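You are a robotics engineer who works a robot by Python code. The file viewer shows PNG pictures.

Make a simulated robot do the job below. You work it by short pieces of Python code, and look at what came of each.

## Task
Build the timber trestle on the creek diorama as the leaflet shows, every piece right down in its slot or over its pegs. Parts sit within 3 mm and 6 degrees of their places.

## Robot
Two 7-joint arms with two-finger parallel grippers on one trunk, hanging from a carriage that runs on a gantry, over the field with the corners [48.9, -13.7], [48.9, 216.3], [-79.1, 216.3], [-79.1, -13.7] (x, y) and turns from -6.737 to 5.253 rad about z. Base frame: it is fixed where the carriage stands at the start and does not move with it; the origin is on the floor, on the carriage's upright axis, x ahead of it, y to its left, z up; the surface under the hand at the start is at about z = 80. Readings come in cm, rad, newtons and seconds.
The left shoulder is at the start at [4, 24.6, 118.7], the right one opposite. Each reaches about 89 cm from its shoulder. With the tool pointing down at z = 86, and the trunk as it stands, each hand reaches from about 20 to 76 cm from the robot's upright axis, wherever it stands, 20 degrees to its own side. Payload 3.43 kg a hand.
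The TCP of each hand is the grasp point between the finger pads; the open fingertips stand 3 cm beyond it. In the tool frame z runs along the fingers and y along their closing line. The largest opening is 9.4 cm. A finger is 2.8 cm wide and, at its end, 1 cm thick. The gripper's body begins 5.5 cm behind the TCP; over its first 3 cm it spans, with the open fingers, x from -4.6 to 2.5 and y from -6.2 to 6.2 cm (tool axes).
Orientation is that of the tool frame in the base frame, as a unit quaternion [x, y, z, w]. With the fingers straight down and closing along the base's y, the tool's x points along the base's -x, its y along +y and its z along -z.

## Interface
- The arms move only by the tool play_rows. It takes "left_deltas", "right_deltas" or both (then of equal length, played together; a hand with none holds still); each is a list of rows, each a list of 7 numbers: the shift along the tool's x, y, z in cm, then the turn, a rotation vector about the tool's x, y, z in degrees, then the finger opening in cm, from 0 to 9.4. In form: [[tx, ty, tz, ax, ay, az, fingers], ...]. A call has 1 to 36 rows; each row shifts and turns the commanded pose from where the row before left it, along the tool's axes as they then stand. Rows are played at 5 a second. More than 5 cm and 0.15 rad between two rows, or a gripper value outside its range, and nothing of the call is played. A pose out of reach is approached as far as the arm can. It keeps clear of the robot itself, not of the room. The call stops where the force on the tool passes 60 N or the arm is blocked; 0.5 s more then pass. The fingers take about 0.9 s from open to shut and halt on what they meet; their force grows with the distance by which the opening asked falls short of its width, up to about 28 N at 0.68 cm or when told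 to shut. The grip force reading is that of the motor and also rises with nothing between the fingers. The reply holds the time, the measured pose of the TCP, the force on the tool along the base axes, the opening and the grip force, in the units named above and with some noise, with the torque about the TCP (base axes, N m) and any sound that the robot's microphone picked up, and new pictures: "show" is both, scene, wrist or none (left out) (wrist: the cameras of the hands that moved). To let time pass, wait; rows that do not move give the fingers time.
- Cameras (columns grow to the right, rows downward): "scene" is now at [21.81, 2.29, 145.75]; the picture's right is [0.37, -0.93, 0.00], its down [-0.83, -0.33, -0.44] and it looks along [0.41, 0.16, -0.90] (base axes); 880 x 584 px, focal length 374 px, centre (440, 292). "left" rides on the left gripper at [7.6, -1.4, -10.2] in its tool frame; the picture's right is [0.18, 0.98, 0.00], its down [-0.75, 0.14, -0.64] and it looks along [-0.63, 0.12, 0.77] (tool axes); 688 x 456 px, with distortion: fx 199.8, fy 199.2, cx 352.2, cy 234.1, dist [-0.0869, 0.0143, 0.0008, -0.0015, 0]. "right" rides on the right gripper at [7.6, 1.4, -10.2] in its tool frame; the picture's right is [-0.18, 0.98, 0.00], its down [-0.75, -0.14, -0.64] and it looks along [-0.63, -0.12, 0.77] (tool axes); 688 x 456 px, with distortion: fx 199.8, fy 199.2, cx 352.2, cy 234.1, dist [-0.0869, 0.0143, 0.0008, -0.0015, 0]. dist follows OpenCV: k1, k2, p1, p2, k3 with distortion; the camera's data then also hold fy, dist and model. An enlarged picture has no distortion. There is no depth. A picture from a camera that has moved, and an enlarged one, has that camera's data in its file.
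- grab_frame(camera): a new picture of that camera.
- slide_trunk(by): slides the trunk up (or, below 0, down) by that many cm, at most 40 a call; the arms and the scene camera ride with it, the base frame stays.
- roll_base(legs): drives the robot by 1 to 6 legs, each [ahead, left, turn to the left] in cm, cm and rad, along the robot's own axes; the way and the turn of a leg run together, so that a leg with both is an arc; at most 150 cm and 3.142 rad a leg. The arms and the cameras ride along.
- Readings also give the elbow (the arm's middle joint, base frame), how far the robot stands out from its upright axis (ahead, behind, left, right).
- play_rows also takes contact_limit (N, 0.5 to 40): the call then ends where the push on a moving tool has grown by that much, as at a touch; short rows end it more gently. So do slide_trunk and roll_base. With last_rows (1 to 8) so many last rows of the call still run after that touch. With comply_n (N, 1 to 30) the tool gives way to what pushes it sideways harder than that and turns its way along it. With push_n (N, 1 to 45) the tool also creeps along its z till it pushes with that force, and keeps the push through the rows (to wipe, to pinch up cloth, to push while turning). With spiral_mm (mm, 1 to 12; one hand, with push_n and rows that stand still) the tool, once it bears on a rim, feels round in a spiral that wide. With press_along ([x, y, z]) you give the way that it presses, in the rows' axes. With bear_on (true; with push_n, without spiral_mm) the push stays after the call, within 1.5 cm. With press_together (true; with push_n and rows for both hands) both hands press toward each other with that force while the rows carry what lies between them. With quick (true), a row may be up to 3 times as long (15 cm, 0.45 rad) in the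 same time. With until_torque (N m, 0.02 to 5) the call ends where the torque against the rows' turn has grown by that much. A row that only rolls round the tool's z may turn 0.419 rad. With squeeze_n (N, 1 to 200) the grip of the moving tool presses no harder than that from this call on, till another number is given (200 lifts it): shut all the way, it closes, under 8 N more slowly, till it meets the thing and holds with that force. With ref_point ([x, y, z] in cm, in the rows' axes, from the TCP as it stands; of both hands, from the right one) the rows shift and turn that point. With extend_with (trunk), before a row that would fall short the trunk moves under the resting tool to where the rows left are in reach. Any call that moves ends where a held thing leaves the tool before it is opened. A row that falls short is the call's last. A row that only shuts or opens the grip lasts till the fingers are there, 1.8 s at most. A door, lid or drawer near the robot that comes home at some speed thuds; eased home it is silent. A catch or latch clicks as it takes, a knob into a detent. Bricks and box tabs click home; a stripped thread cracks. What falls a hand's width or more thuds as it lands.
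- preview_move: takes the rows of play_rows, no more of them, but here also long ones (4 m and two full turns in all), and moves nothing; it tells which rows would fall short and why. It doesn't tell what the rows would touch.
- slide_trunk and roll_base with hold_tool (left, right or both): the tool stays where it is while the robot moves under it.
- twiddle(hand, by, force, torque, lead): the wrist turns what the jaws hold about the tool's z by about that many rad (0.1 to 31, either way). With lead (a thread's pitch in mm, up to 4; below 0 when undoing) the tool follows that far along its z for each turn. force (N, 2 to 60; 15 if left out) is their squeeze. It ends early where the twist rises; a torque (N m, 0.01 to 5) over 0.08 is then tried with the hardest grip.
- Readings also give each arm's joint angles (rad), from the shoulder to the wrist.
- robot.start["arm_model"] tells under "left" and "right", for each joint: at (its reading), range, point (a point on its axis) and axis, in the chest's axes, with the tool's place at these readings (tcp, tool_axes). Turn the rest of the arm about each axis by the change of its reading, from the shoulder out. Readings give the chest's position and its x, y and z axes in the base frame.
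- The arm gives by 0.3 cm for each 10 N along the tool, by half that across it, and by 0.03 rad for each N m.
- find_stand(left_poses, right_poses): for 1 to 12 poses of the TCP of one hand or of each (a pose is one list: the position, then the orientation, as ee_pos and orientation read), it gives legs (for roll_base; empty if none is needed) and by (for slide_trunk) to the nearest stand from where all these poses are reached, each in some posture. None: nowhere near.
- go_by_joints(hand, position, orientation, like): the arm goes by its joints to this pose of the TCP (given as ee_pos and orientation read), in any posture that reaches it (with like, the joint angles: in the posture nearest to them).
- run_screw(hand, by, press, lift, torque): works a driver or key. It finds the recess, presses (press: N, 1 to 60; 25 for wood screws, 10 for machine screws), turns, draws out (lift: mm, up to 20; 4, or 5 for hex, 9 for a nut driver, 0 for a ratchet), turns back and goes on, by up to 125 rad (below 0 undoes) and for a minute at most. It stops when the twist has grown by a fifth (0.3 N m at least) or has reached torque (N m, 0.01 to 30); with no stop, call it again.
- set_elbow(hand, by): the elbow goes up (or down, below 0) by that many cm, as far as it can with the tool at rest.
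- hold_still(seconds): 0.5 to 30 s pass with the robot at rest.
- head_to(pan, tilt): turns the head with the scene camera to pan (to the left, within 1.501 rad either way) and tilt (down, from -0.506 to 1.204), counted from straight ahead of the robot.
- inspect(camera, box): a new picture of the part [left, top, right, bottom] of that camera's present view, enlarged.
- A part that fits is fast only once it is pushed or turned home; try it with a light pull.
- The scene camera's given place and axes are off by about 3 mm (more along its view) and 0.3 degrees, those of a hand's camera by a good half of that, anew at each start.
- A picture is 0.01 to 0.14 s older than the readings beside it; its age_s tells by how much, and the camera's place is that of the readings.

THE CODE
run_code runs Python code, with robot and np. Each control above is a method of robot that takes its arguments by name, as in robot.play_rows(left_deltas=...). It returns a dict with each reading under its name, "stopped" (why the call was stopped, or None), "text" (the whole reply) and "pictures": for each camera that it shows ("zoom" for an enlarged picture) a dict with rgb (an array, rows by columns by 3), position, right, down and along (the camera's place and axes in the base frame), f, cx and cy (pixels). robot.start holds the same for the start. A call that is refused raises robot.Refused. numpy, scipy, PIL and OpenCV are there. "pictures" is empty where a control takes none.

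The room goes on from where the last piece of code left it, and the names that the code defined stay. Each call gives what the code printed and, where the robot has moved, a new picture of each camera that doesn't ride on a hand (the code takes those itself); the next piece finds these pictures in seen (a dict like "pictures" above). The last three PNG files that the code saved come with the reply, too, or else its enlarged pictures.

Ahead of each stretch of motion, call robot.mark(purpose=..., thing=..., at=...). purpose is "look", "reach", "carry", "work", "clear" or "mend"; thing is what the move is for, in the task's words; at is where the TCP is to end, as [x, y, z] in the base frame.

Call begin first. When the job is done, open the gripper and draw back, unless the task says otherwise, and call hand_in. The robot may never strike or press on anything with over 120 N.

Request:
begin()

```text
The code runs in /workdir/runs/start0.
time: 0.0
left_ee_pos: [29.34, 44.64, 114.36]
left_orientation: [0.0, 1.0, 0.0, -0.001]
left_wrist_force: [-0.2, -0.1, -0.5]
left_moment: [0.02, 0.03, 0.02]
left_grip_width: 9.39
left_grip_force: 0.1
left_joint angles: [0.321, 2.236, 0.002, 2.192, -1.461, 0.723, 2.122]
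left_elbow: [0.38, 51.45, 139.73]
right_ee_pos: [45.96, 5.57, 113.71]
right_orientation: [0.0, 1.0, 0.0, -0.001]
right_wrist_force: [0.3, 0.6, -0.6]
right_moment: [-0.01, 0.0, 0.03]
right_grip_width: 9.39
right_grip_force: 0.0
right_joint angles: [2.534, -0.113, -2.211, 1.52, -0.819, 0.988, -3.005]
right_elbow: [24.63, -18.07, 145.0]
trunk travel left (down, up): [-50.0, 28.1]
robot x, y, heading: [0.21, -0.5, 0.001]
stands out: [50.7, 9.4, 59.7, 31.0]
chest position: [0.04, 0.08, 118.68]
chest axes: [[1.0, 0.0, 0.0], [0.0, 1.0, 0.0], [0.0, 0.0, 1.0]]
head pan, tilt: [0.375, 1.11]
at 0 s; pictures: scene
```

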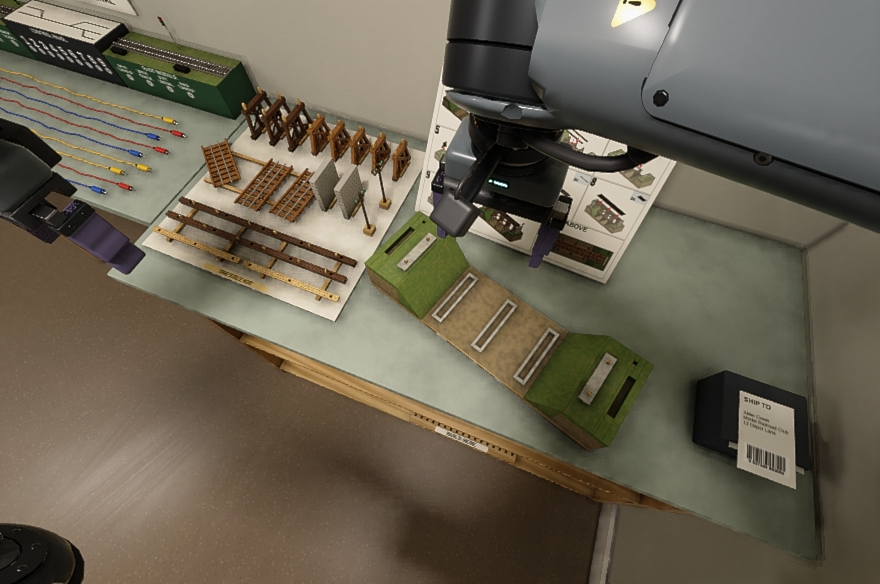

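```python
from PIL import Image
import os
print(robot.start.keys())
def save(p,name):
    Image.fromarray(p['rgb']).save(name)
r=robot.grab_frame(camera='right'); pr=r['pictures']['right']; save(pr,'r.png')
r=robot.grab_frame(camera='left'); pl=r['pictures']['left']; save(pl,'l.png')
print({k:v for k,v in pr.items() if k!='rgb'})
print({k:v for k,v in robot.start['pictures']['scene'].items() if k!='rgb'})
print(robot.start['arm_model'])
```

```text
dict_keys(['stopped', 'text', 'time', 'left_ee_pos', 'left_orientation', 'left_wrist_force', 'left_moment', 'left_grip_width', 'left_grip_force', 'left_joint angles', 'left_elbow', 'right_ee_pos', 'right_orientation', 'right_wrist_force', 'right_moment', 'right_grip_width', 'right_grip_force', 'right_joint angles', 'right_elbow', 'trunk travel left (down, up)', 'robot x, y, heading', 'stands out', 'chest position', 'chest axes', 'head pan, tilt', 'pictures', 'arm_model'])
{'position': array([ 38.45,   7.04, 123.93]), 'right': array([1.835e-01, 9.830e-01, 5.000e-04]), 'down': array([ 0.7523, -0.1408,  0.6436]), 'along': array([ 0.6327, -0.1177, -0.7654]), 'f': 199.8, 'cx': 352.2, 'cy': 234.1, 'fy': 199.2, 'dist': array([-0.0869,  0.0143,  0.0008, -0.0015,  0.    ]), 'model': 'radial', 'age_s': 0.021}
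{'position': array([ 21.81,   2.29, 145.75]), 'right': array([ 0.3669, -0.9303,  0.    ]), 'down': array([-0.8333, -0.3286, -0.4446]), 'along': array([ 0.4136,  0.1631, -0.8957]), 'f': 374.2, 'cx': 440.0, 'cy': 292.0, 'age_s': 0.023}
{'left': {'at': [0.32097, 2.23629, 0.00192, 2.19178, -1.45997, 0.72204, 2.12215], 'range': [[-1.15192, 2.96706], [-0.40143, 2.56563], [-2.56563, 2.56563], [0.03491, 2.51327], [-1.46608, 1.46608], [-2.00713, 2.00713], [-3.00197, 3.00197]], 'point': [[4.0, 17.32, 0.0], [4.0, 24.62, 0.0], [2.02, 32.61, 5.96], [0.37, 51.27, 20.84], [26.64, 40.28, 20.56], [29.34, 44.68, 14.69], [29.34, 44.68, 9.19]], 'axis': [[0.0, -1.0, 0.0], [0.9489, 0.0, 0.3155], [0.1948, -0.7866, -0.5859], [0.2501, 0.6174, -0.7458], [-0.3934, -0.6391, -0.6609], [-0.8516, 0.5242, 0.0001], [0.0, -0.0001, 1.0]], 'slides': [False, False, False, False, False, False, False], 'tcp': [29.34, 44.68, -4.31], 'tool_axes': [[-1.0, 0.0004, 0.0], [0.0004, 1.0, 0.0001], [0.0, 0.0001, -1.0]]}, 'right': {'at': [2.53387, -0.11432, -2.21203, 1.52105, -0.81891, 0.98873, -3.00598], 'range': [[-1.15192, 2.96706], [-0.40143, 2.56563], [-2.56563, 2.56563], [0.03491, 2.51327], [-1.46608, 1.46608], [-2.00713, 2.00713], [-3.00197, 3.00197]], 'point': [[4.0, -17.32, 0.0], [4.0, -24.62, 0.0], [9.77, -23.46, 8.29], [24.59, -18.26, 26.33], [39.5, 4.63, 18.31], [45.97, 5.52, 14.02], [45.97, 5.52, 8.52]], 'axis': [[0.0, -1.0, 0.0], [0.8209, 0.0, -0.571], [0.5673, 0.114, 0.8156], [-0.6968, 0.5943, 0.4016], [0.5448, 0.0743, 0.8353], [-0.1352, 0.9908, 0.0], [0.0, 0.0, -1.0]], 'slides': [False, False, False, False, False, False, False], 'tcp': [45.97, 5.52, -4.98], 'tool_axes': [[-1.0, 0.0, 0.0], [0.0, 1.0, 0.0], [0.0, 0.0, -1.0]]}}
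at 0 s; pictures: r.png, l.png
```

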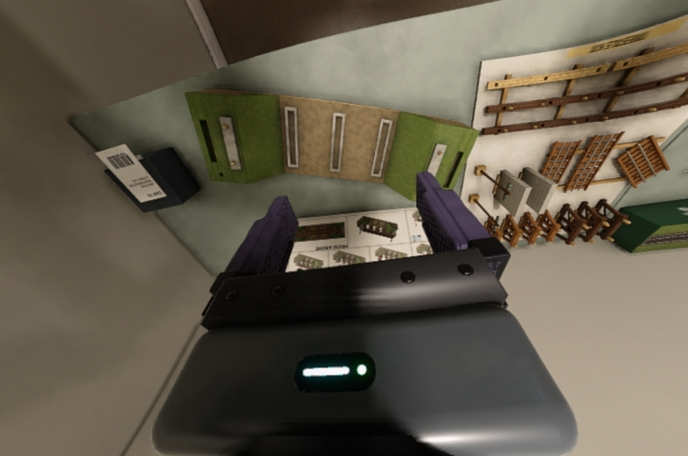

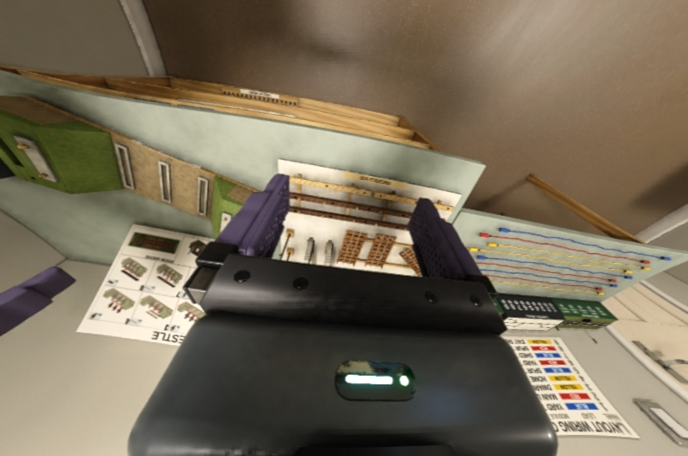

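```python
def zoom(cam,box,name):
    r=robot.inspect(camera=cam,box=box); p=r['pictures']['zoom']; save(p,name); return p
z1=zoom('scene',[135,70,435,330],'z1.png')
z2=zoom('scene',[355,200,665,460],'z2.png')
z3=zoom('left',[70,210,230,350],'z3.png')
print({k:v for k,v in z1.items() if k!='rgb'}, z1['rgb'].shape)
```

```text
{'position': array([ 21.81,   2.29, 145.75]), 'right': array([ 0.3669, -0.9303,  0.    ]), 'down': array([-0.8333, -0.3286, -0.4446]), 'along': array([ 0.4136,  0.1631, -0.8957]), 'f': 840.4, 'cx': 788.2, 'cy': 498.6, 'age_s': 0.023} (584, 880, 3)
at 0 s; pictures: z1.png, z2.png, z3.png
```

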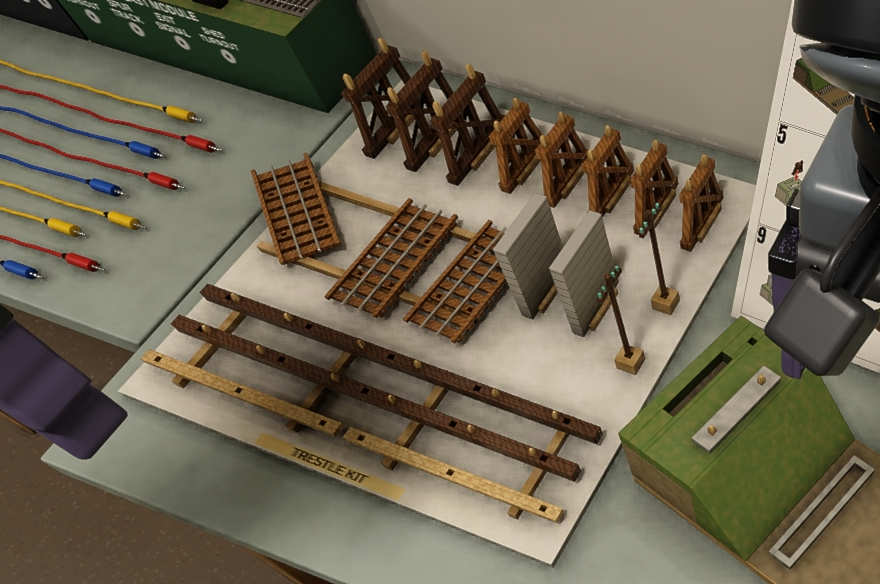

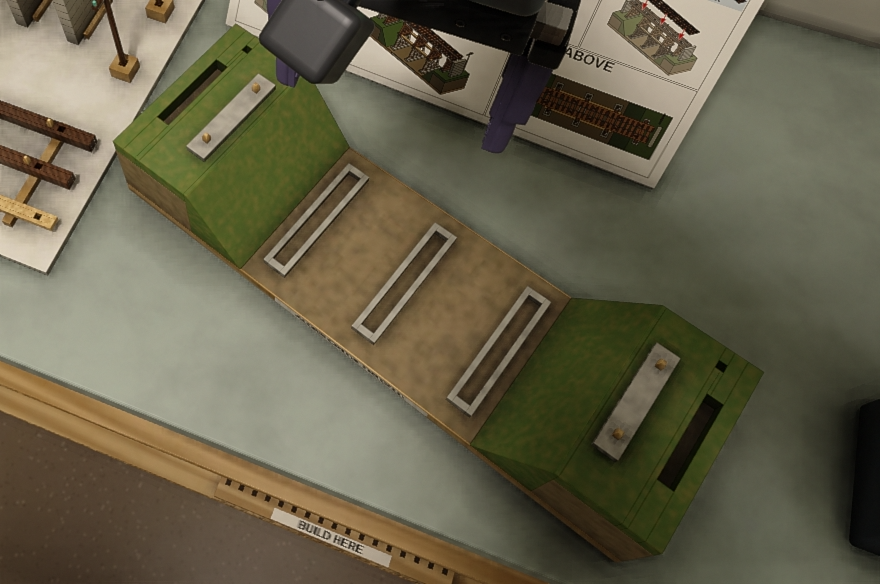

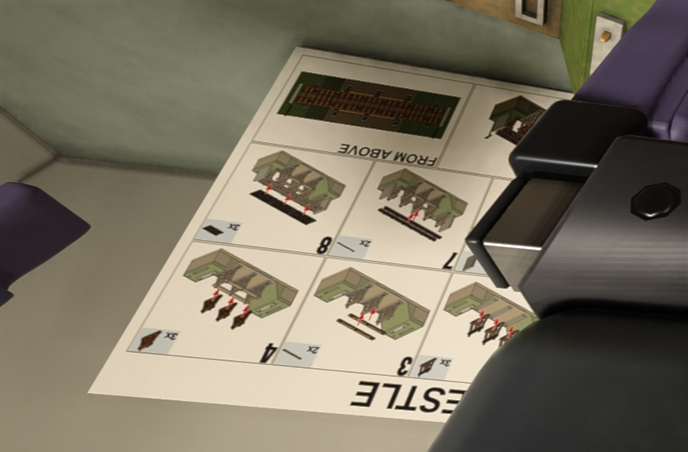

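```python
import cv2
from scipy.spatial.transform import Rotation as Rot
np.set_printoptions(precision=2,suppress=True,linewidth=160)
def ray(p,u,v):
    if 'dist' in p and p.get('dist') is not None and np.any(p['dist']):
        K=np.array([[p['f'],0,p['cx']],[0,p.get('fy',p['f']),p['cy']],[0,0,1]])
        x,y=cv2.undistortPointsIter(np.array([[[u,v]]],float),K,np.array(p['dist']),None,None,(cv2.TERM_CRITERIA_COUNT|cv2.TERM_CRITERIA_EPS,100,1e-9))[0,0]
    else:
        x=(u-p['cx'])/p['f']; y=(v-p['cy'])/p.get('fy',p['f'])
    d=x*np.array(p['right'])+y*np.array(p['down'])+np.array(p['along'])
    return np.array(p['position'],float),d/np.linalg.norm(d)
def onz(p,u,v,z):
    o,d=ray(p,u,v); return o+d*(z-o[2])/d[2]
def proj(p,X):
    X=np.atleast_2d(np.array(X,float))-np.array(p['position'])
    c=np.stack([X@np.array(p['right']),X@np.array(p['down']),X@np.array(p['along'])],1)
    if 'dist' in p and p.get('dist') is not None and np.any(p['dist']):
        K=np.array([[p['f'],0,p['cx']],[0,p.get('fy',p['f']),p['cy']],[0,0,1]])
        return cv2.projectPoints(c,np.zeros(3),np.zeros(3),K,np.array(p['dist']))[0][:,0]
    return np.stack([p['f']*c[:,0]/c[:,2]+p['cx'],p.get('fy',p['f'])*c[:,1]/c[:,2]+p['cy']],1)
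def tri(obs):
    A=np.zeros((3,3));b=np.zeros(3);R=[]
    for p,u,v in obs:
        o,d=ray(p,u,v);M=np.eye(3)-np.outer(d,d);A+=M;b+=M@o;R.append((o,M))
    X=np.linalg.solve(A,b)
    return X,np.array([np.linalg.norm(M@(X-o)) for o,M in R])
S0=robot.start['pictures']['scene']
for n,(u,v) in dict(tabFL=(108,275),tabFR=(822,560),tabBR=(803,248),trayFL=(143,245),trayFR=(335,320),trayBR=(423,152),leafBR=(606,283),slot1=(455,298),slot2=(494,325),slot3=(537,356),box=(695,455)).items():
    print(n,onz(S0,u,v,80))
print(tri([(S0,335,320),(pr,482,60),(pl,278,160)]))
print(tri([(S0,494,325),(pr,338,142),(pl,164,181)]))
```

```text
tabFL [31.27 77.65 80.  ]
tabFR [ 32.17 -53.05  80.  ]
tabBR [ 89.44 -52.34  80.  ]
trayFL [39.59 76.09 80.  ]
trayFR [39.38 30.57 80.  ]
trayBR [85.7  31.89 80.  ]
leafBR [ 66.12 -15.67  80.  ]
slot1 [52.03 11.07 80.  ]
slot2 [49.45  2.28 80.  ]
slot3 [46.59 -6.79 80.  ]
box [ 39.96 -34.77  80.  ]
(array([39.42, 29.91, 80.98]), array([0.38, 0.26, 0.25]))
(array([48.54,  2.26, 82.4 ]), array([0.09, 0.18, 0.11]))
at 0 s; pictures: none, as the robot has not moved
```

```python
import time, pickle
def mosaic(cam='scene',box=None,s=6):
    W,H=(880,584) if cam=='scene' else (688,456)
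    if box is None: box=[0,0,W,H]
    tw,th=W/s,H/s
    nx=int(np.ceil((box[2]-box[0])/(tw-4))); ny=int(np.ceil((box[3]-box[1])/(th-4)))
    xs=np.linspace(box[0],max(box[0],box[2]-tw),nx); ys=np.linspace(box[1],max(box[1],box[3]-th),ny)
    tiles=[]
    for y in ys:
        for x in xs:
            tiles.append(robot.inspect(camera=cam,box=[float(x),float(y),float(x+tw),float(y+th)])['pictures']['zoom'])
    return tiles
t=time.time()
T=mosaic('scene',[130,70,670,460])
print(time.time()-t,len(T))
for p in T[:6]: print({k:v for k,v in p.items() if k!='rgb'},p['rgb'].shape)
```

```text
20.84618616104126 20
{'position': array([ 21.81,   2.29, 145.75]), 'right': array([ 0.37, -0.93,  0.  ]), 'down': array([-0.83, -0.33, -0.44]), 'along': array([ 0.41,  0.16, -0.9 ]), 'f': 2244.5, 'cx': 1859.6, 'cy': 1331.9, 'age_s': 0.023} (584, 880, 3)
{'position': array([ 21.81,   2.29, 145.75]), 'right': array([ 0.37, -0.93,  0.  ]), 'down': array([-0.83, -0.33, -0.44]), 'along': array([ 0.41,  0.16, -0.9 ]), 'f': 2244.5, 'cx': 1073.2, 'cy': 1331.9, 'age_s': 0.023} (584, 880, 3)
{'position': array([ 21.81,   2.29, 145.75]), 'right': array([ 0.37, -0.93,  0.  ]), 'down': array([-0.83, -0.33, -0.44]), 'along': array([ 0.41,  0.16, -0.9 ]), 'f': 2244.5, 'cx': 286.7, 'cy': 1331.9, 'age_s': 0.023} (584, 880, 3)
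{'position': array([ 21.81,   2.29, 145.75]), 'right': array([ 0.37, -0.93,  0.  ]), 'down': array([-0.83, -0.33, -0.44]), 'along': array([ 0.41,  0.16, -0.9 ]), 'f': 2244.5, 'cx': -499.7, 'cy': 1331.9, 'age_s': 0.023} (584, 880, 3)
{'position': array([ 21.81,   2.29, 145.75]), 'right': array([ 0.37, -0.93,  0.  ]), 'down': array([-0.83, -0.33, -0.44]), 'along': array([ 0.41,  0.16, -0.9 ]), 'f': 2244.5, 'cx': 1859.6, 'cy': 892.8, 'age_s': 0.023} (584, 880, 3)
{'position': array([ 21.81,   2.29, 145.75]), 'right': array([ 0.37, -0.93,  0.  ]), 'down': array([-0.83, -0.33, -0.44]), 'along': array([ 0.41,  0.16, -0.9 ]), 'f': 2244.5, 'cx': 1073.2, 'cy': 892.8, 'age_s': 0.023} (584, 880, 3)
at 0 s; pictures: 024_zoom.png, 025_zoom.png, 026_zoom.png
```

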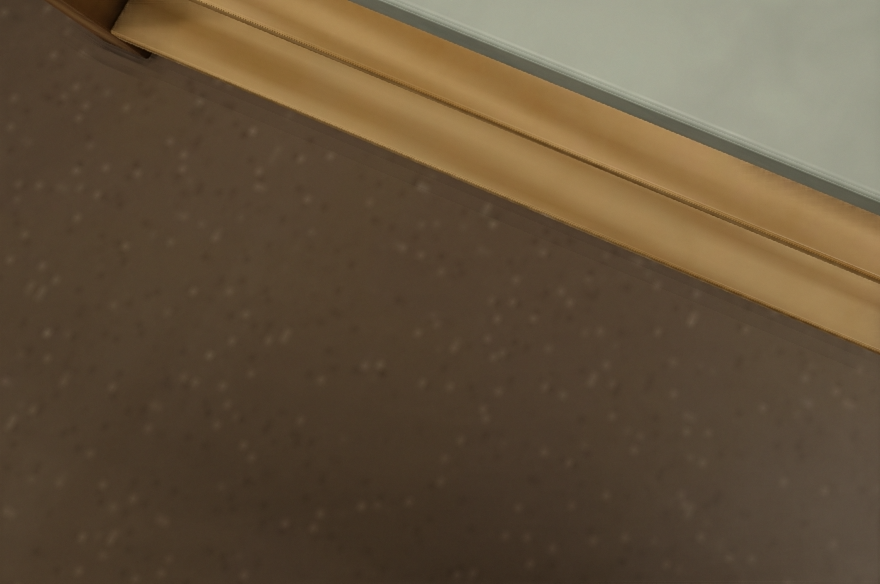

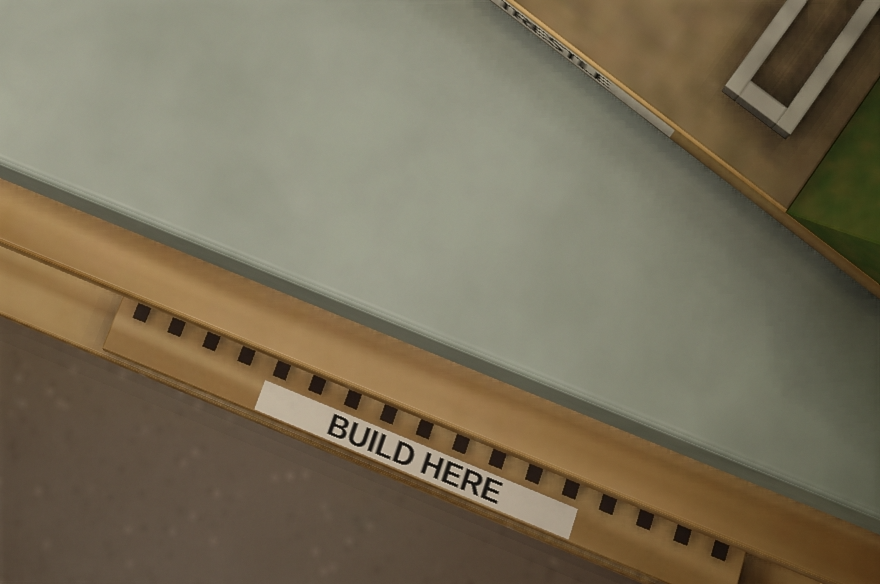

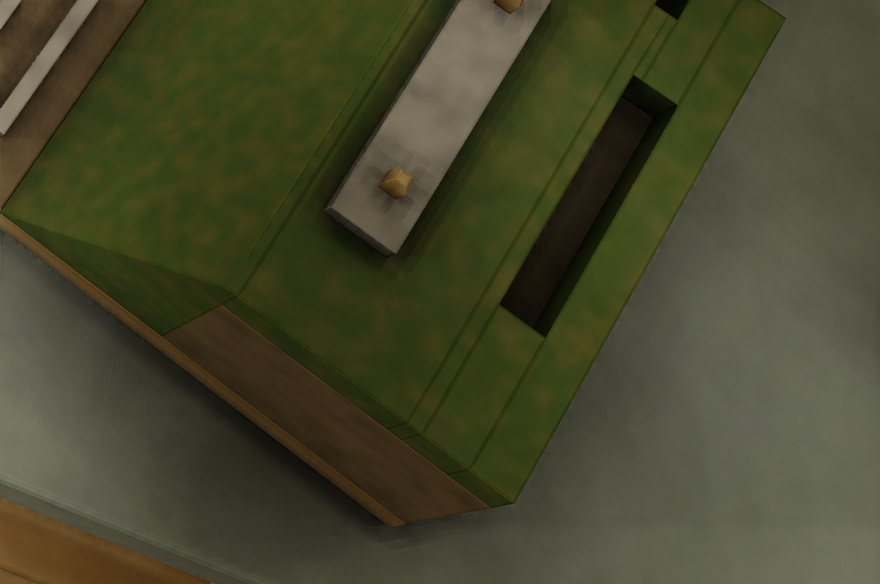

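```python
def sample(tiles,P):
    # P: HxWx3 world points
    H,W,_=P.shape; out=np.zeros((H,W,3),np.float32); best=np.full((H,W),-1.0)
    for p in tiles:
        X=P-np.array(p['position']); z=X@np.array(p['along'])
        x=(X@np.array(p['right']))/z; y=(X@np.array(p['down']))/z
        if p.get('dist') is not None and np.any(p['dist']):
            k1,k2,p1,p2,k3=p['dist']; r2=x*x+y*y; c=1+k1*r2+k2*r2*r2
            x,y=x*c+2*p1*x*y+p2*(r2+2*x*x), y*c+p1*(r2+2*y*y)+2*p2*x*y
        u=p['f']*x+p['cx']; v=p.get('fy',p['f'])*y+p['cy']
        h,w,_=p['rgb'].shape
        m=np.minimum(np.minimum(u,w-1-u),np.minimum(v,h-1-v)); m[z<=0]=-1
        k=(m>best)&(m>=0)
        if k.any():
            im=cv2.remap(p['rgb'],u.astype(np.float32),v.astype(np.float32),cv2.INTER_CUBIC)
            out[k]=im[k]; best[k]=m[k]
    return out.clip(0,255).astype(np.uint8)
def view(tiles,target,width,W=1100,H=800,up=(0,0,1),gamma=0.8):
    o=np.array(tiles[0]['position'],float); a=np.array(target,float)-o; D=np.linalg.norm(a); a/=D
    r=np.cross(a,up); r/=np.linalg.norm(r); d=np.cross(a,r); f=W*D/width
    uu,vv=np.meshgrid(np.arange(W),np.arange(H))
    P=o+((uu-W/2)[...,None]*r/f+(vv-H/2)[...,None]*d/f+a)*50
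    im=sample(tiles,P); im=(255*(im/255.)**gamma).astype(np.uint8)
    return dict(rgb=im,position=o,right=r,down=d,along=a,f=f,cx=W/2,cy=H/2)
T0=T
save(view(T0,[72,63,85],28),'a.png')
save(view(T0,[69,42,85],28),'b.png')
save(view(T0,[57,60,83],34),'c.png')
```

```text
at 0 s; pictures: a.png, b.png, c.png
```

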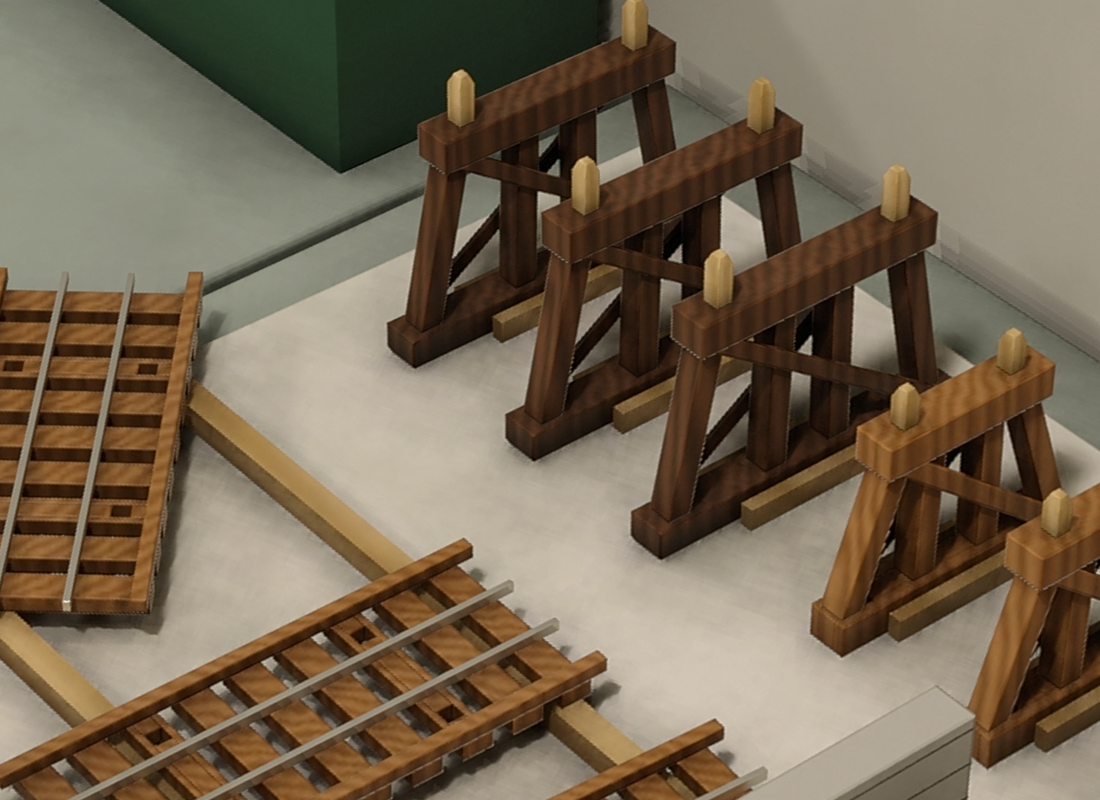

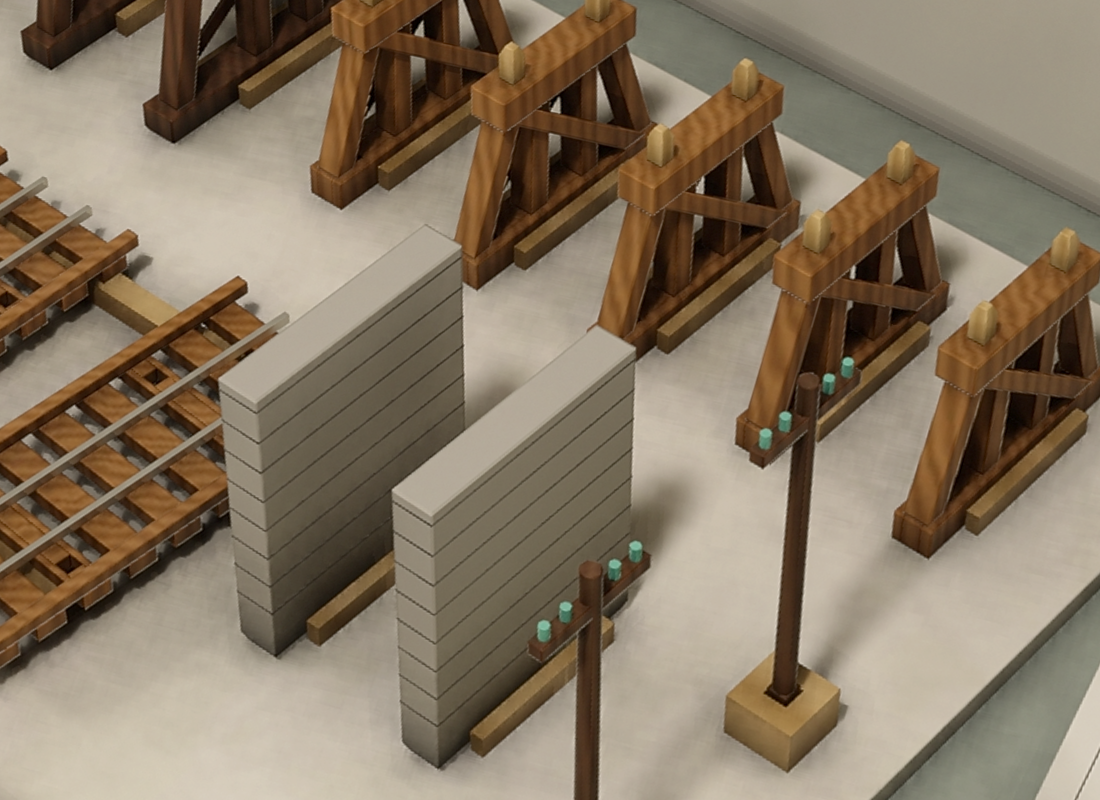

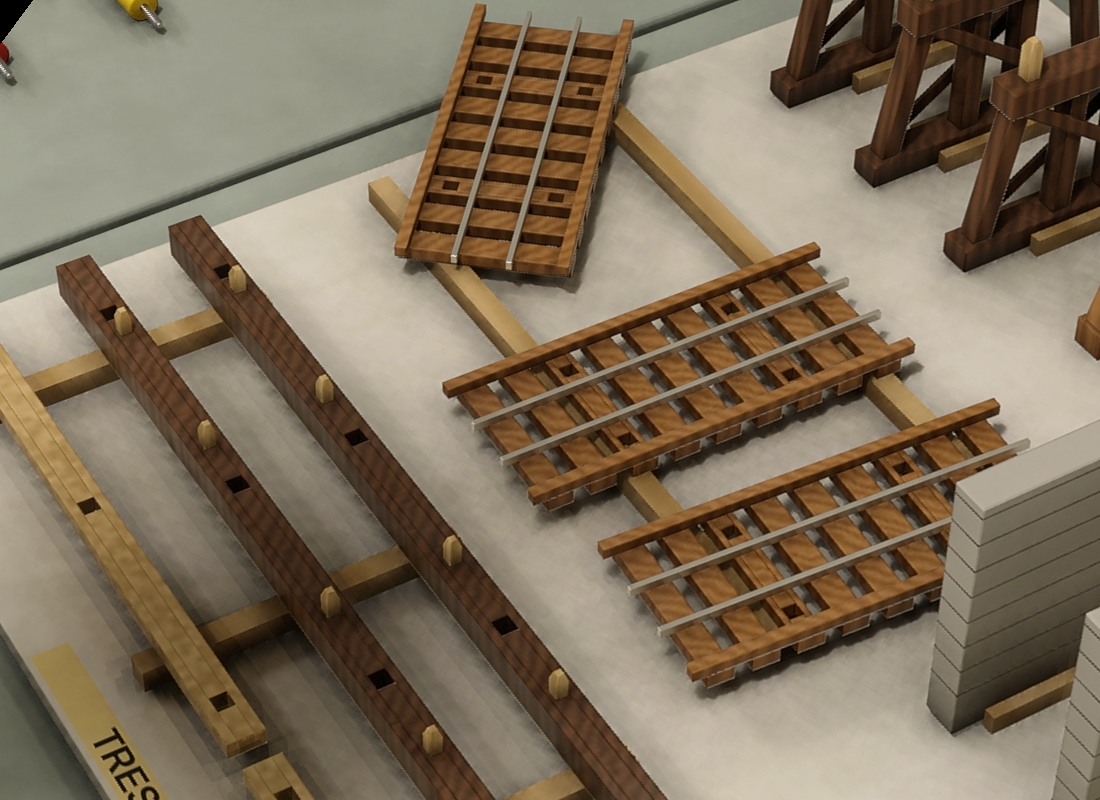

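```python
from scipy.optimize import least_squares
AM=robot.start['arm_model']
def fk(side,q,pts=False):
    m=AM[side]; R=np.eye(3); t=np.zeros(3); P=[];A=[]
    for i in range(7):
        a=np.array(m['axis'][i]); a=a/np.linalg.norm(a); p=np.array(m['point'][i])
        P.append(R@p+t); A.append(R@a)
        Ri=Rot.from_rotvec(a*(q[i]-m['at'][i])).as_matrix()
        t=t+R@(p-Ri@p); R=R@Ri
    pos=R@np.array(m['tcp'])+t; Rt=R@np.array(m['tool_axes']).T
    return (pos,Rt,np.array(P),np.array(A)) if pts else (pos,Rt)
for s in ['left','right']:
    p,R,P,A=fk(s,np.zeros(7),True); print(s,p,R,P,A,sep='\n')
def Rdown(yaw):  # yaw deg about base z from the default (closing along y, camera on the -x side)
    return Rot.from_euler('z',yaw,degrees=True).as_matrix()@np.diag([-1.,1,-1])
def quat(R): return Rot.from_matrix(R).as_quat()
poses=[[76,69,91,0],[76,33,90,0],[43,63,85,90],[43,43,85,90],[49,53,85,90],[60,69,85,40],[42,-22,92,-15],[55,22,92,-15],[49,2,100,75],[49,2,92,-15]]
for key in ['right_poses','left_poses']:
    r=robot.find_stand(**{key:[list(map(float,p[:3]))+list(map(float,quat(Rdown(p[3])))) for p in poses]})
    print(key,r['text'])
```

```text
left
[  4.01  24.61 -89.  ]
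[[-1. -0. -0.]
 [-0.  1. -0.]
 [ 0. -0. -1.]]
[[  4.    17.32   0.  ]
 [  4.    24.62   0.  ]
 [  4.    24.63 -10.16]
 [  7.13  24.62 -33.88]
 [  4.01  24.62 -62.19]
 [  4.01  24.61 -70.  ]
 [  4.01  24.61 -75.5 ]]
[[ 0. -1.  0.]
 [ 1.  0.  0.]
 [-0.  0.  1.]
 [ 0. -1.  0.]
 [ 1.  0.  0.]
 [ 0. -1.  0.]
 [ 0.  0.  1.]]
right
[  3.99 -24.64 -88.99]
[[-1. -0. -0.]
 [-0.  1. -0.]
 [ 0. -0. -1.]]
[[  4.   -17.32   0.  ]
 [  4.   -24.62   0.  ]
 [  4.   -24.62 -10.17]
 [  7.13 -24.63 -33.88]
 [  4.   -24.63 -62.18]
 [  3.99 -24.63 -69.99]
 [  3.99 -24.63 -75.49]]
[[ 0. -1.  0.]
 [-1.  0.  0.]
 [-0. -0. -1.]
 [ 0. -1.  0.]
 [-1. -0. -0.]
 [ 0. -1.  0.]
 [-0. -0. -1.]]
right_poses legs: [[30.0, 52.5, 0.0]]
by: 10.0
left_poses legs: [[30.0, 7.5, 0.0], [0.0, 0.0, -0.524]]
by: 20.0
at 0 s; pictures: scene
```

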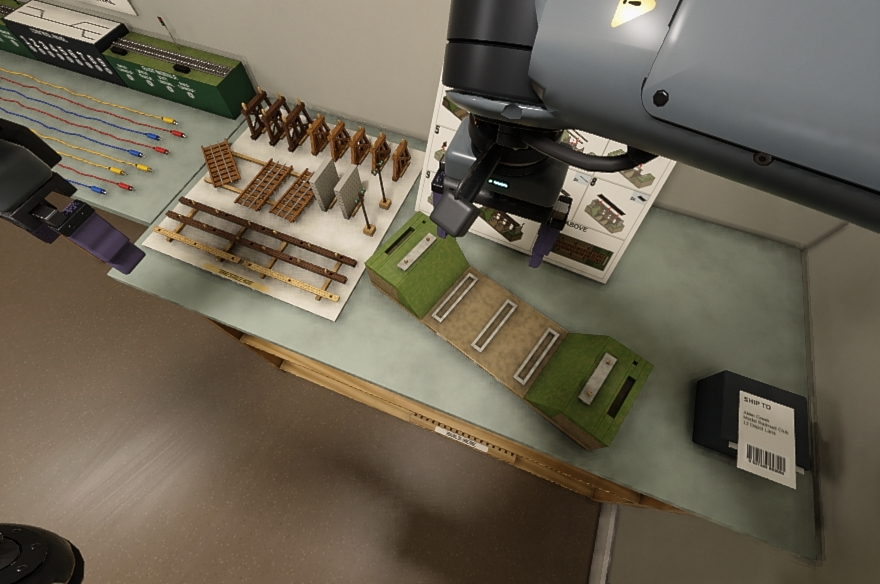

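```python
LIM=np.array(AM['right']['range'])
def jac(side,q):
    pos,Rt,P,A=fk(side,q,True)
    return pos,Rt,np.vstack([np.cross(A,pos-P).T,A.T*30]),P
mid=LIM.mean(1); half=(LIM[:,1]-LIM[:,0])/2
def ik(side,pos,R,q0,it=60,opt=True):
    q=np.array(q0,float)
    for i in range(it):
        p,Rt,J,P=jac(side,q)
        e=np.r_[pos-p,30*Rot.from_matrix(R@Rt.T).as_rotvec()]
        Ji=J.T@np.linalg.inv(J@J.T+1.0*np.eye(6))
        dq=Ji@e
        if opt and i<it-8:
            m=half-np.abs(q-mid); g=-np.sign(q-mid)*np.exp(-m/0.25); g/=max(1,np.abs(g).max())
            dq+=(np.eye(7)-np.linalg.pinv(J)@J)@g*0.4
        q+=dq/max(1,np.abs(dq).max()/0.3); q=np.clip(q,LIM[:,0],LIM[:,1])
    p,Rt,J,P=jac(side,q)
    err=np.linalg.norm(np.r_[pos-p,30*Rot.from_matrix(R@Rt.T).as_rotvec()])
    return q,err,(half-np.abs(q-mid)).min(),P
def tochest(st,pos,R):
    Rz=Rot.from_euler('z',st[2]).as_matrix(); return Rz.T@(np.array(pos,float)-[st[0],st[1],st[3]]),Rz.T@R
QN=[0.3,0.4,0,1.2,0,-1.4,0]
poses=[[77,69,91,0],[77,69,103,0],[77,33,90,0],[43,63,85,90],[43,43,85,90],[49,53,85,90],[60,69,85,40],[42,-22,92,-15],[55,22,92,-15],[55,22,108,-15],[49,2,108,75],[49,2,90,-15]]
t=time.time()
for st in [(30,52,0,135),(25,52,0.3,135),(22,50,0.5,135),(25,48,0.5,138),(20,45,0.6,135),(28,50,0.3,140),(25,45,0.3,135),(25,40,0,135)]:
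    out=[]
    for p in poses:
        q,e,m,P=ik('right',*tochest(st,p[:3],Rdown(p[3])),QN,40)
        out.append(m if e<0.3 else -e)
    print(st,np.array(out))
print(time.time()-t)
```

```text
(30, 52, 0, 135) [ -3.49  -3.83   0.15   0.26   0.27   0.28   0.15   0.16   0.14 -13.43 -19.05   0.13]
(25, 52, 0.3, 135) [  0.16   0.     0.14   0.27   0.22   0.3    0.27   0.19   0.13 -12.57 -18.75   0.13]
(22, 50, 0.5, 135) [  0.27  -1.06   0.13   0.27   0.2    0.31   0.3    0.19   0.12 -12.26 -18.68   0.14]
(25, 48, 0.5, 138) [  0.24   0.03   0.21   0.35   0.31   0.39   0.3    0.24   0.14 -11.13 -13.82   0.07]
(20, 45, 0.6, 135) [  0.28   0.02   0.13   0.27   0.25   0.29   0.29   0.15   0.1  -11.96 -18.93   0.07]
(28, 50, 0.3, 140) [  0.14   0.1    0.27   0.4    0.38   0.44   0.25   0.29   0.21  -8.17 -10.56   0.05]
(25, 45, 0.3, 135) [  0.04   0.04   0.14   0.28   0.33   0.27   0.12   0.11   0.1  -11.66 -15.81   0.13]
(25, 40, 0, 135) [-33.25 -27.29   0.22   0.1    0.27   0.28 -17.61   0.08   0.09 -18.33 -15.59   0.16]
0.9880144596099854
at 0 s; pictures: none, as the robot has not moved
```

```python
TR0=mosaic('right',[170,10,688,270],s=4)
TL0=mosaic('left',[0,90,440,350],s=4)
print(len(TR0),len(TL0))
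save(view(T0,[55,22,87],26),'a.png')
save(view(T0,[44,-17,87],26),'b.png')
save(view(T0,[49,2,82],30),'c.png')
```

```text
12 9
at 0 s; pictures: a.png, b.png, c.png
```

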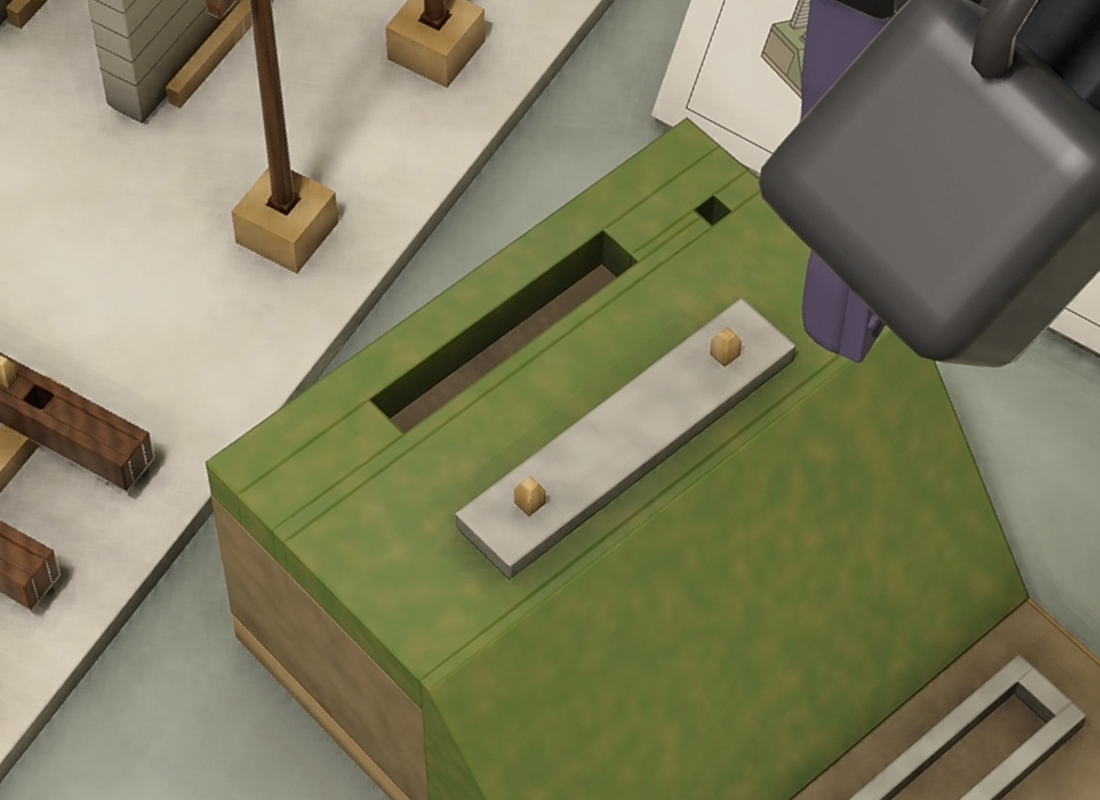

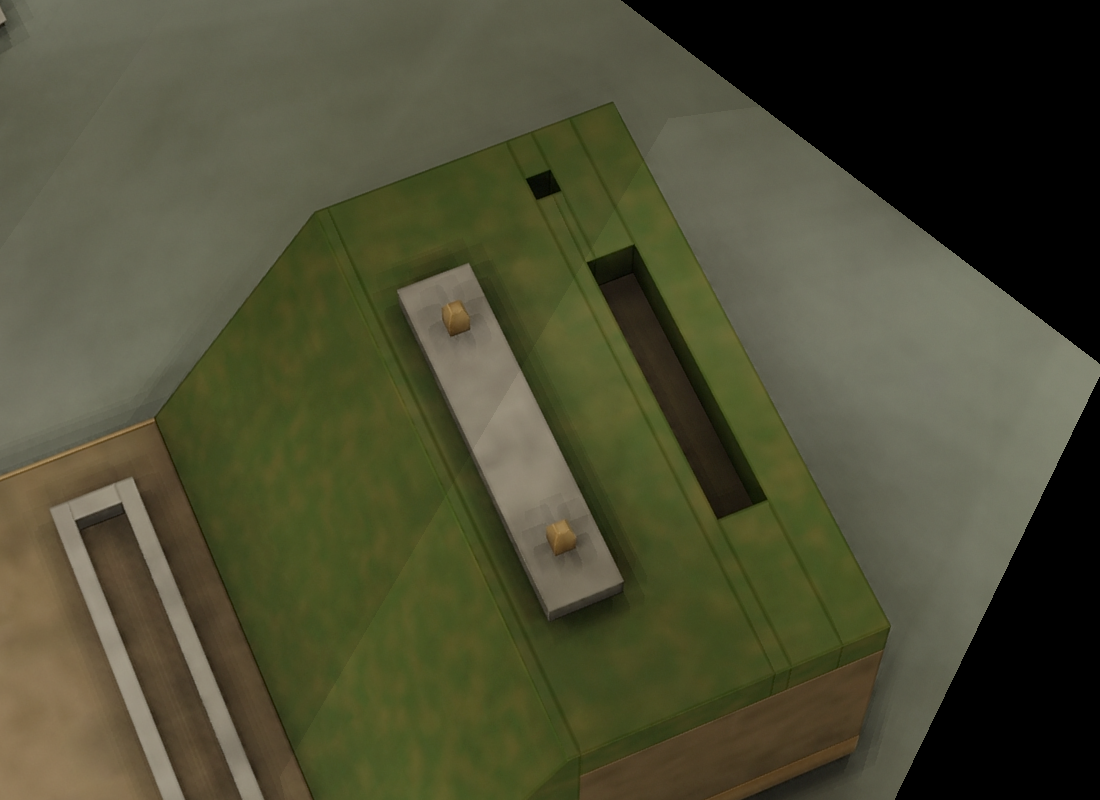

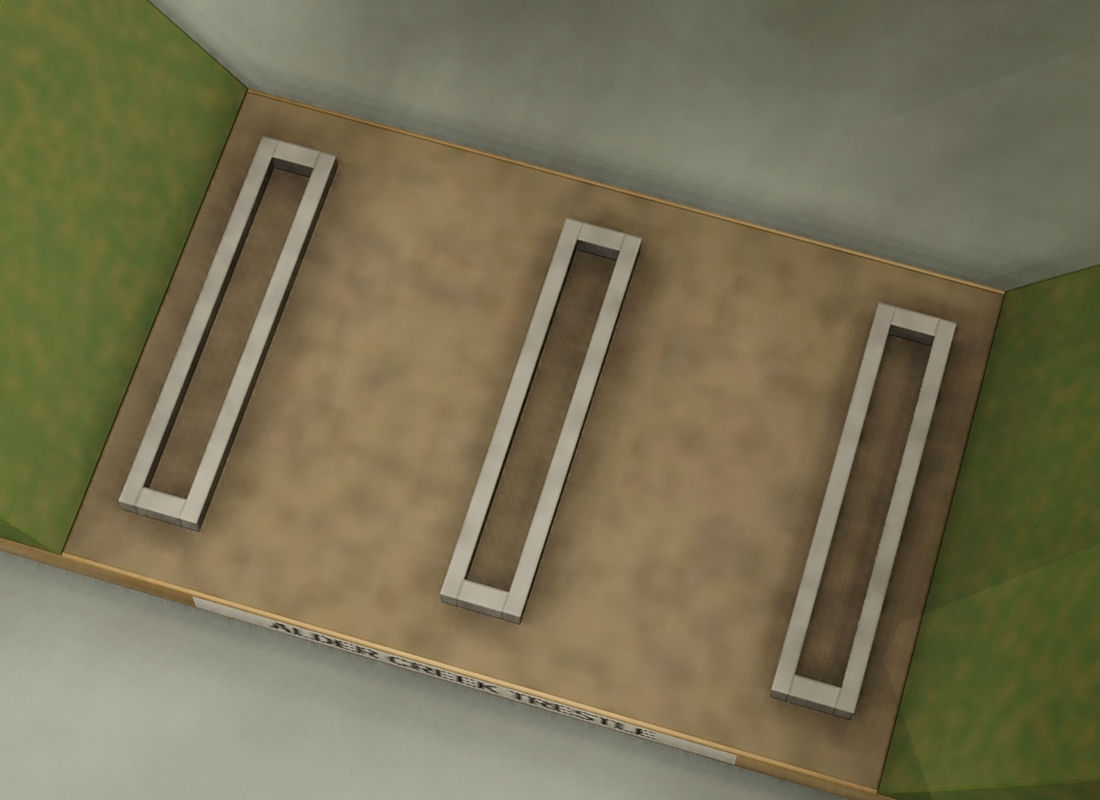

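```python
import itertools
poses=[[77,69,92,0],[77,69,100,0],[77,33,90,0],[43,63,85,90],[43,43,85,90],[60,69,85,40],[42,-22,96,-17],[55,22,96,-17],[55,22,104,-17],[52,12,109,75],[49,2,109,75],[46,-9,109,75],[49,2,92,-17],[49,53,104,90]]
res=[]
t=time.time()
for bx,by,th,h in itertools.product([15,22,30],[42,50,58],[0,0.3,0.6],[138,142,146]):
    st=(bx,by,th,h); out=[]
    for p in poses:
        q,e,m,P=ik('right',*tochest(st,p[:3],Rdown(p[3])),QN,30)
        out.append(m if e<0.3 else -e)
    res.append((min(out),st,np.array(out)))
res.sort(key=lambda r:-r[0])
for r in res[:12]: print(r[1],r[2])
print(time.time()-t)
```

```text
(15, 58, 0.3, 146) [ 0.19  0.21  0.53  0.55  0.64  0.3   0.57  0.27  0.04 -3.93 -3.17 -0.6   0.38  0.06]
(22, 58, 0.3, 146) [ 0.23  0.24  0.46  0.59  0.55  0.34  0.52  0.24  0.06 -3.98 -3.91 -1.6   0.34  0.1 ]
(15, 42, 0.6, 146) [-2.58  0.26  0.47  0.39  0.65  0.24  0.31  0.31  0.09 -2.5  -3.69 -4.    0.06  0.04]
(30, 50, 0.6, 146) [ 0.32  0.21  0.26  0.58  0.53  0.38  0.24 -3.58 -1.56 -0.94 -4.01 -3.13  0.18  0.11]
(22, 50, 0.3, 146) [ 0.1   0.11  0.43  0.46  0.62  0.2   0.35  0.33  0.09 -2.88 -4.09 -3.69  0.14  0.05]
(15, 58, 0.6, 146) [ 0.4   0.28  0.47  0.62  0.39  0.4   0.33  0.17  0.04 -4.1  -2.97  0.01  0.39  0.12]
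(15, 50, 0.6, 146) [ 0.34  0.34  0.46  0.52  0.57  0.34  0.42  0.22  0.06 -3.69 -4.11 -2.51  0.26  0.07]
(30, 50, 0.3, 146) [ 0.15  0.15  0.39  0.49  0.57  0.25  0.34  0.24  0.   -1.75 -3.8  -4.12  0.04  0.07]
(22, 58, 0.6, 146) [ 0.38  0.21  0.38  0.63  0.34  0.43  0.25  0.06  0.06 -4.13 -3.49  0.    0.38  0.02]
(30, 58, 0, 146) [ 0.08  0.08  0.4   0.58  0.55  0.27  0.46  0.32  0.08 -3.59 -4.14 -2.47  0.28  0.08]
(22, 42, 0.6, 146) [ 0.23  0.23  0.4   0.4   0.63  0.24  0.31  0.25  0.02 -3.6  -2.78 -4.14 -2.71  0.05]
(22, 50, 0.6, 146) [ 0.31  0.28  0.38  0.57  0.53  0.35  0.38  0.13  0.08 -2.59 -4.15 -2.98  0.19  0.1 ]
8.590774536132812
at 0 s; pictures: none, as the robot has not moved
```

```python
def swivel(P):
    s,e,w=P[1],P[3],P[5]; a=(w-s)/np.linalg.norm(w-s); d=np.array([0,0,-1.])+a*a[2]; d/=np.linalg.norm(d); o=np.cross(d,a)
    v=e-s; return np.degrees(np.arctan2(v@o,v@d))
rng=np.random.default_rng(0)
def family(side,st,p,n=60):
    pos,R=tochest(st,p[:3],Rdown(p[3])); S=[]
    for i in range(n):
        q0=mid+half*rng.uniform(-.8,.8,7)
        q,e,m,P=ik(side,pos,R,q0,30,opt=False)
        if e<0.1: S.append((swivel(P),m,q))
    S.sort(key=lambda s:s[0]); return S
for st in [(20,55,0.5,146),(20,55,0.5,130)]:
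  print(st)
  for p in [[77,69,92,0],[43,43,85,90],[55,22,104,-17],[52,12,109,75],[46,-9,109,75],[49,2,92,-17]]:
    S=family('right',st,p,120); print(p,' '.join('%d(%.1f)'%(s[0],s[1]) for s in S[::max(1,len(S)//14)]))
```

```text
(20, 55, 0.5, 146)
[77, 69, 92, 0] -155(0.0) -35(0.1) -19(0.2) -13(0.2) -5(0.3) -1(0.3) 0(0.3) 4(0.4) 8(0.4) 20(0.4) 26(0.5) 29(0.5) 34(0.4) 72(0.3) 83(0.3) 105(0.3) 115(0.3)
[43, 43, 85, 90] -41(0.0) -32(0.1) -17(0.4) 4(0.4) 27(0.5) 45(0.5) 46(0.5) 53(0.1) 56(0.0) 62(0.5) 82(0.5) 88(0.5) 94(0.5) 100(0.4) 115(0.1)
[55, 22, 104, -17] -179(0.2) 3(0.0) 15(0.1) 25(0.1) 40(0.0) 95(0.0) 95(0.0) 95(0.0) 100(0.0) 122(0.2) 129(0.2) 137(0.2) 141(0.2) 142(0.2) 149(0.2) 152(0.2) 154(0.2) 160(0.1) 166(0.2) 178(0.1)
[52, 12, 109, 75] -179(0.0) -177(0.0) -175(0.1) -164(0.2) -158(0.2) -150(0.2) -140(0.2) -127(0.2) -100(0.0) 112(0.2) 119(0.2) 137(0.2) 143(0.2) 149(0.2) 162(0.2) 170(0.2) 176(0.2)
[46, -9, 109, 75] -179(0.4) -166(0.5) -157(0.0) -157(0.0) -153(0.1) -148(0.6) -145(0.6) -133(0.2) -128(0.0) -115(0.2) -100(0.0) 123(0.1) 146(0.2) 163(0.3) 168(0.3)
[49, 2, 92, -17] -177(0.4) -170(0.0) -170(0.0) -166(0.4) -166(0.5) -163(0.4) -109(0.0) -7(0.0) -4(0.4) 0(0.3) 4(0.4) 64(0.0) 80(0.2) 107(0.0) 130(0.0) 179(0.3)
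(20, 55, 0.5, 130)
[77, 69, 92, 0] -12(0.0) -10(0.0) -7(0.1) -7(0.1) -6(0.1) -6(0.1) -3(0.1) -3(0.1) -1(0.1) 1(0.1) 1(0.1) 3(0.1) 4(0.1) 4(0.1) 5(0.1) 6(0.1) 8(0.1) 8(0.1) 14(0.0) 100(0.0) 103(0.0) 116(0.1) 151(0.0) 152(0.0) 152(0.0) 152(0.0)
[43, 43, 85, 90] -35(0.0) -35(0.0) -31(0.0) -20(0.0) -17(0.0) -8(0.0) 26(0.0) 32(0.0) 39(0.0) 45(0.0) 52(0.0) 95(0.0) 97(0.0) 106(0.0) 121(0.0) 125(0.0)
[55, 22, 104, -17] 
[52, 12, 109, 75] -172(0.0) -172(0.0) -172(0.0) -146(0.0) -117(0.1) -114(0.1) -111(0.1) -109(0.0) -108(0.0) -108(0.0) -108(0.0) -108(0.0) -108(0.0) -108(0.0) 108(0.0) 108(0.0) 108(0.0) 108(0.0) 108(0.0) 114(0.0)
[46, -9, 109, 75] -179(0.0) -172(0.1) -165(0.1) -159(0.0) -159(0.0) -158(0.0) -155(0.2) -152(0.1) -148(0.2) -146(0.2) -131(0.3) -128(0.3) -124(0.2) -115(0.0) -113(0.0) -113(0.0) -113(0.0) 176(0.0)
[49, 2, 92, -17] -170(0.4) -168(0.0) -168(0.0) -168(0.0) -165(0.4) -156(0.4) -154(0.4) -132(0.0) -123(0.3) -100(0.0) 113(0.0) 137(0.2) 154(0.3) 162(0.3)
at 0 s; pictures: none, as the robot has not moved
```

```python
def best(st,p):
    b=-99
    for q0 in [QN,[0.2,0.9,-0.5,1.2,0.3,-1.6,0]]:
        q,e,m,P=ik('right',*tochest(st,p[:3],Rdown(p[3])),q0,30)
        b=max(b,m if e<0.3 else -e)
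        if b>0.1: break
    return b
poses=[[76,69,92,0],[76,33,89,0],[43,63,85,90],[43,43,85,90],[42,-22,96,-17],[55,22,103,-17],[52,12,105,-17],[49,2,105,-17],[46,-9,105,-17],[49,2,92,-17],[46,-9,92,-17]]
res=[]
for bx,by,th in itertools.product([5,10,15,20],[48,54,60,66],[0,0.25,0.5,0.75]):
    st=(bx,by,th,146); out=[best(st,p) for p in poses]
    res.append((min(out),st,np.array(out)))
res.sort(key=lambda r:-r[0])
for r in res[:12]: print(r[1],r[2])
```

```text
(5, 54, 0.75, 146) [0.51 0.58 0.5  0.45 0.14 0.06 0.02 0.05 0.14 0.4  0.5 ]
(20, 48, 0.5, 146) [0.24 0.42 0.48 0.59 0.36 0.14 0.04 0.02 0.02 0.12 0.38]
(20, 54, 0.75, 146) [0.41 0.35 0.62 0.35 0.12 0.09 0.02 0.01 0.08 0.37 0.34]
(15, 60, 0.25, 146) [0.2  0.54 0.56 0.64 0.52 0.06 0.01 0.04 0.12 0.39 0.48]
(15, 60, 0.5, 146) [0.36 0.51 0.61 0.45 0.18 0.07 0.01 0.04 0.13 0.39 0.49]
(20, 54, 0.5, 146) [0.3  0.43 0.59 0.52 0.46 0.1  0.02 0.01 0.05 0.28 0.41]
(15, 54, 0.75, 146) [0.43 0.46 0.61 0.34 0.2  0.07 0.01 0.02 0.1  0.38 0.43]
(20, 60, 0.5, 146) [0.35 0.45 0.63 0.35 0.34 0.07 0.01 0.03 0.11 0.38 0.47]
(20, 54, 0.25, 146) [0.13 0.45 0.51 0.62 0.42 0.09 0.01 0.01 0.04 0.27 0.4 ]
(20, 48, 0.75, 146) [0.37 0.34 0.57 0.51 0.23 0.11 0.02 0.01 0.03 0.21 0.37]
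(15, 48, 0.5, 146) [0.15 0.48 0.46 0.64 0.37 0.09 0.02 0.01 0.03 0.19 0.38]
(10, 54, 0.75, 146) [0.47 0.51 0.54 0.45 0.26 0.07 0.01 0.03 0.11 0.39 0.47]
at 0 s; pictures: none, as the robot has not moved
```

```python
def leg_for(dx,dy,th):
    if abs(th)<1e-6: return [dx,dy,0.]
    M=np.array([[np.sin(th),-(1-np.cos(th))],[1-np.cos(th),np.sin(th)]])/th
    v=np.linalg.solve(M,[dx,dy]); return [float(v[0]),float(v[1]),float(th)]
robot.mark(purpose='look',thing='leaflet',at=[64,70.6,140.7])
r=robot.slide_trunk(by=27); print(r['stopped'])
r=robot.roll_base(legs=[leg_for(20,56,0.2)]); print(r['stopped'])
r=robot.head_to(pan=-0.75,tilt=1.1); print(r['text']); last=r
```

```text
None
None
time: 8.9
left_ee_pos: [39.36, 105.73, 141.46]
left_orientation: [-0.103, 0.995, 0.0, 0.0]
left_wrist_force: [0.3, -0.4, -0.7]
left_moment: [0.03, 0.02, -0.01]
left_grip_width: 9.39
left_grip_force: 0.0
left_joint angles: [0.319, 2.236, 0.003, 2.192, -1.461, 0.721, 2.122]
left_elbow: [9.63, 106.3, 166.24]
right_ee_pos: [63.57, 70.73, 140.65]
right_orientation: [-0.103, 0.995, 0.0, -0.001]
right_wrist_force: [-0.3, 0.7, 0.4]
right_moment: [0.0, 0.0, 0.01]
right_grip_width: 9.39
right_grip_force: 0.1
right_joint angles: [2.536, -0.115, -2.215, 1.522, -0.815, 0.99, -3.004]
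right_elbow: [47.48, 43.18, 172.06]
trunk travel left (down, up): [-77.0, 1.1]
robot x, y, heading: [19.94, 55.67, 0.202]
stands out: [50.7, 9.4, 59.7, 31.0]
chest position: [19.67, 56.08, 145.63]
chest axes: [[0.9787, 0.2052, 0.0], [-0.2052, 0.9787, 0.0], [0.0, 0.0, 1.0]]
head pan, tilt: [-0.75, 1.1]
at 9 s; pictures: scene
```

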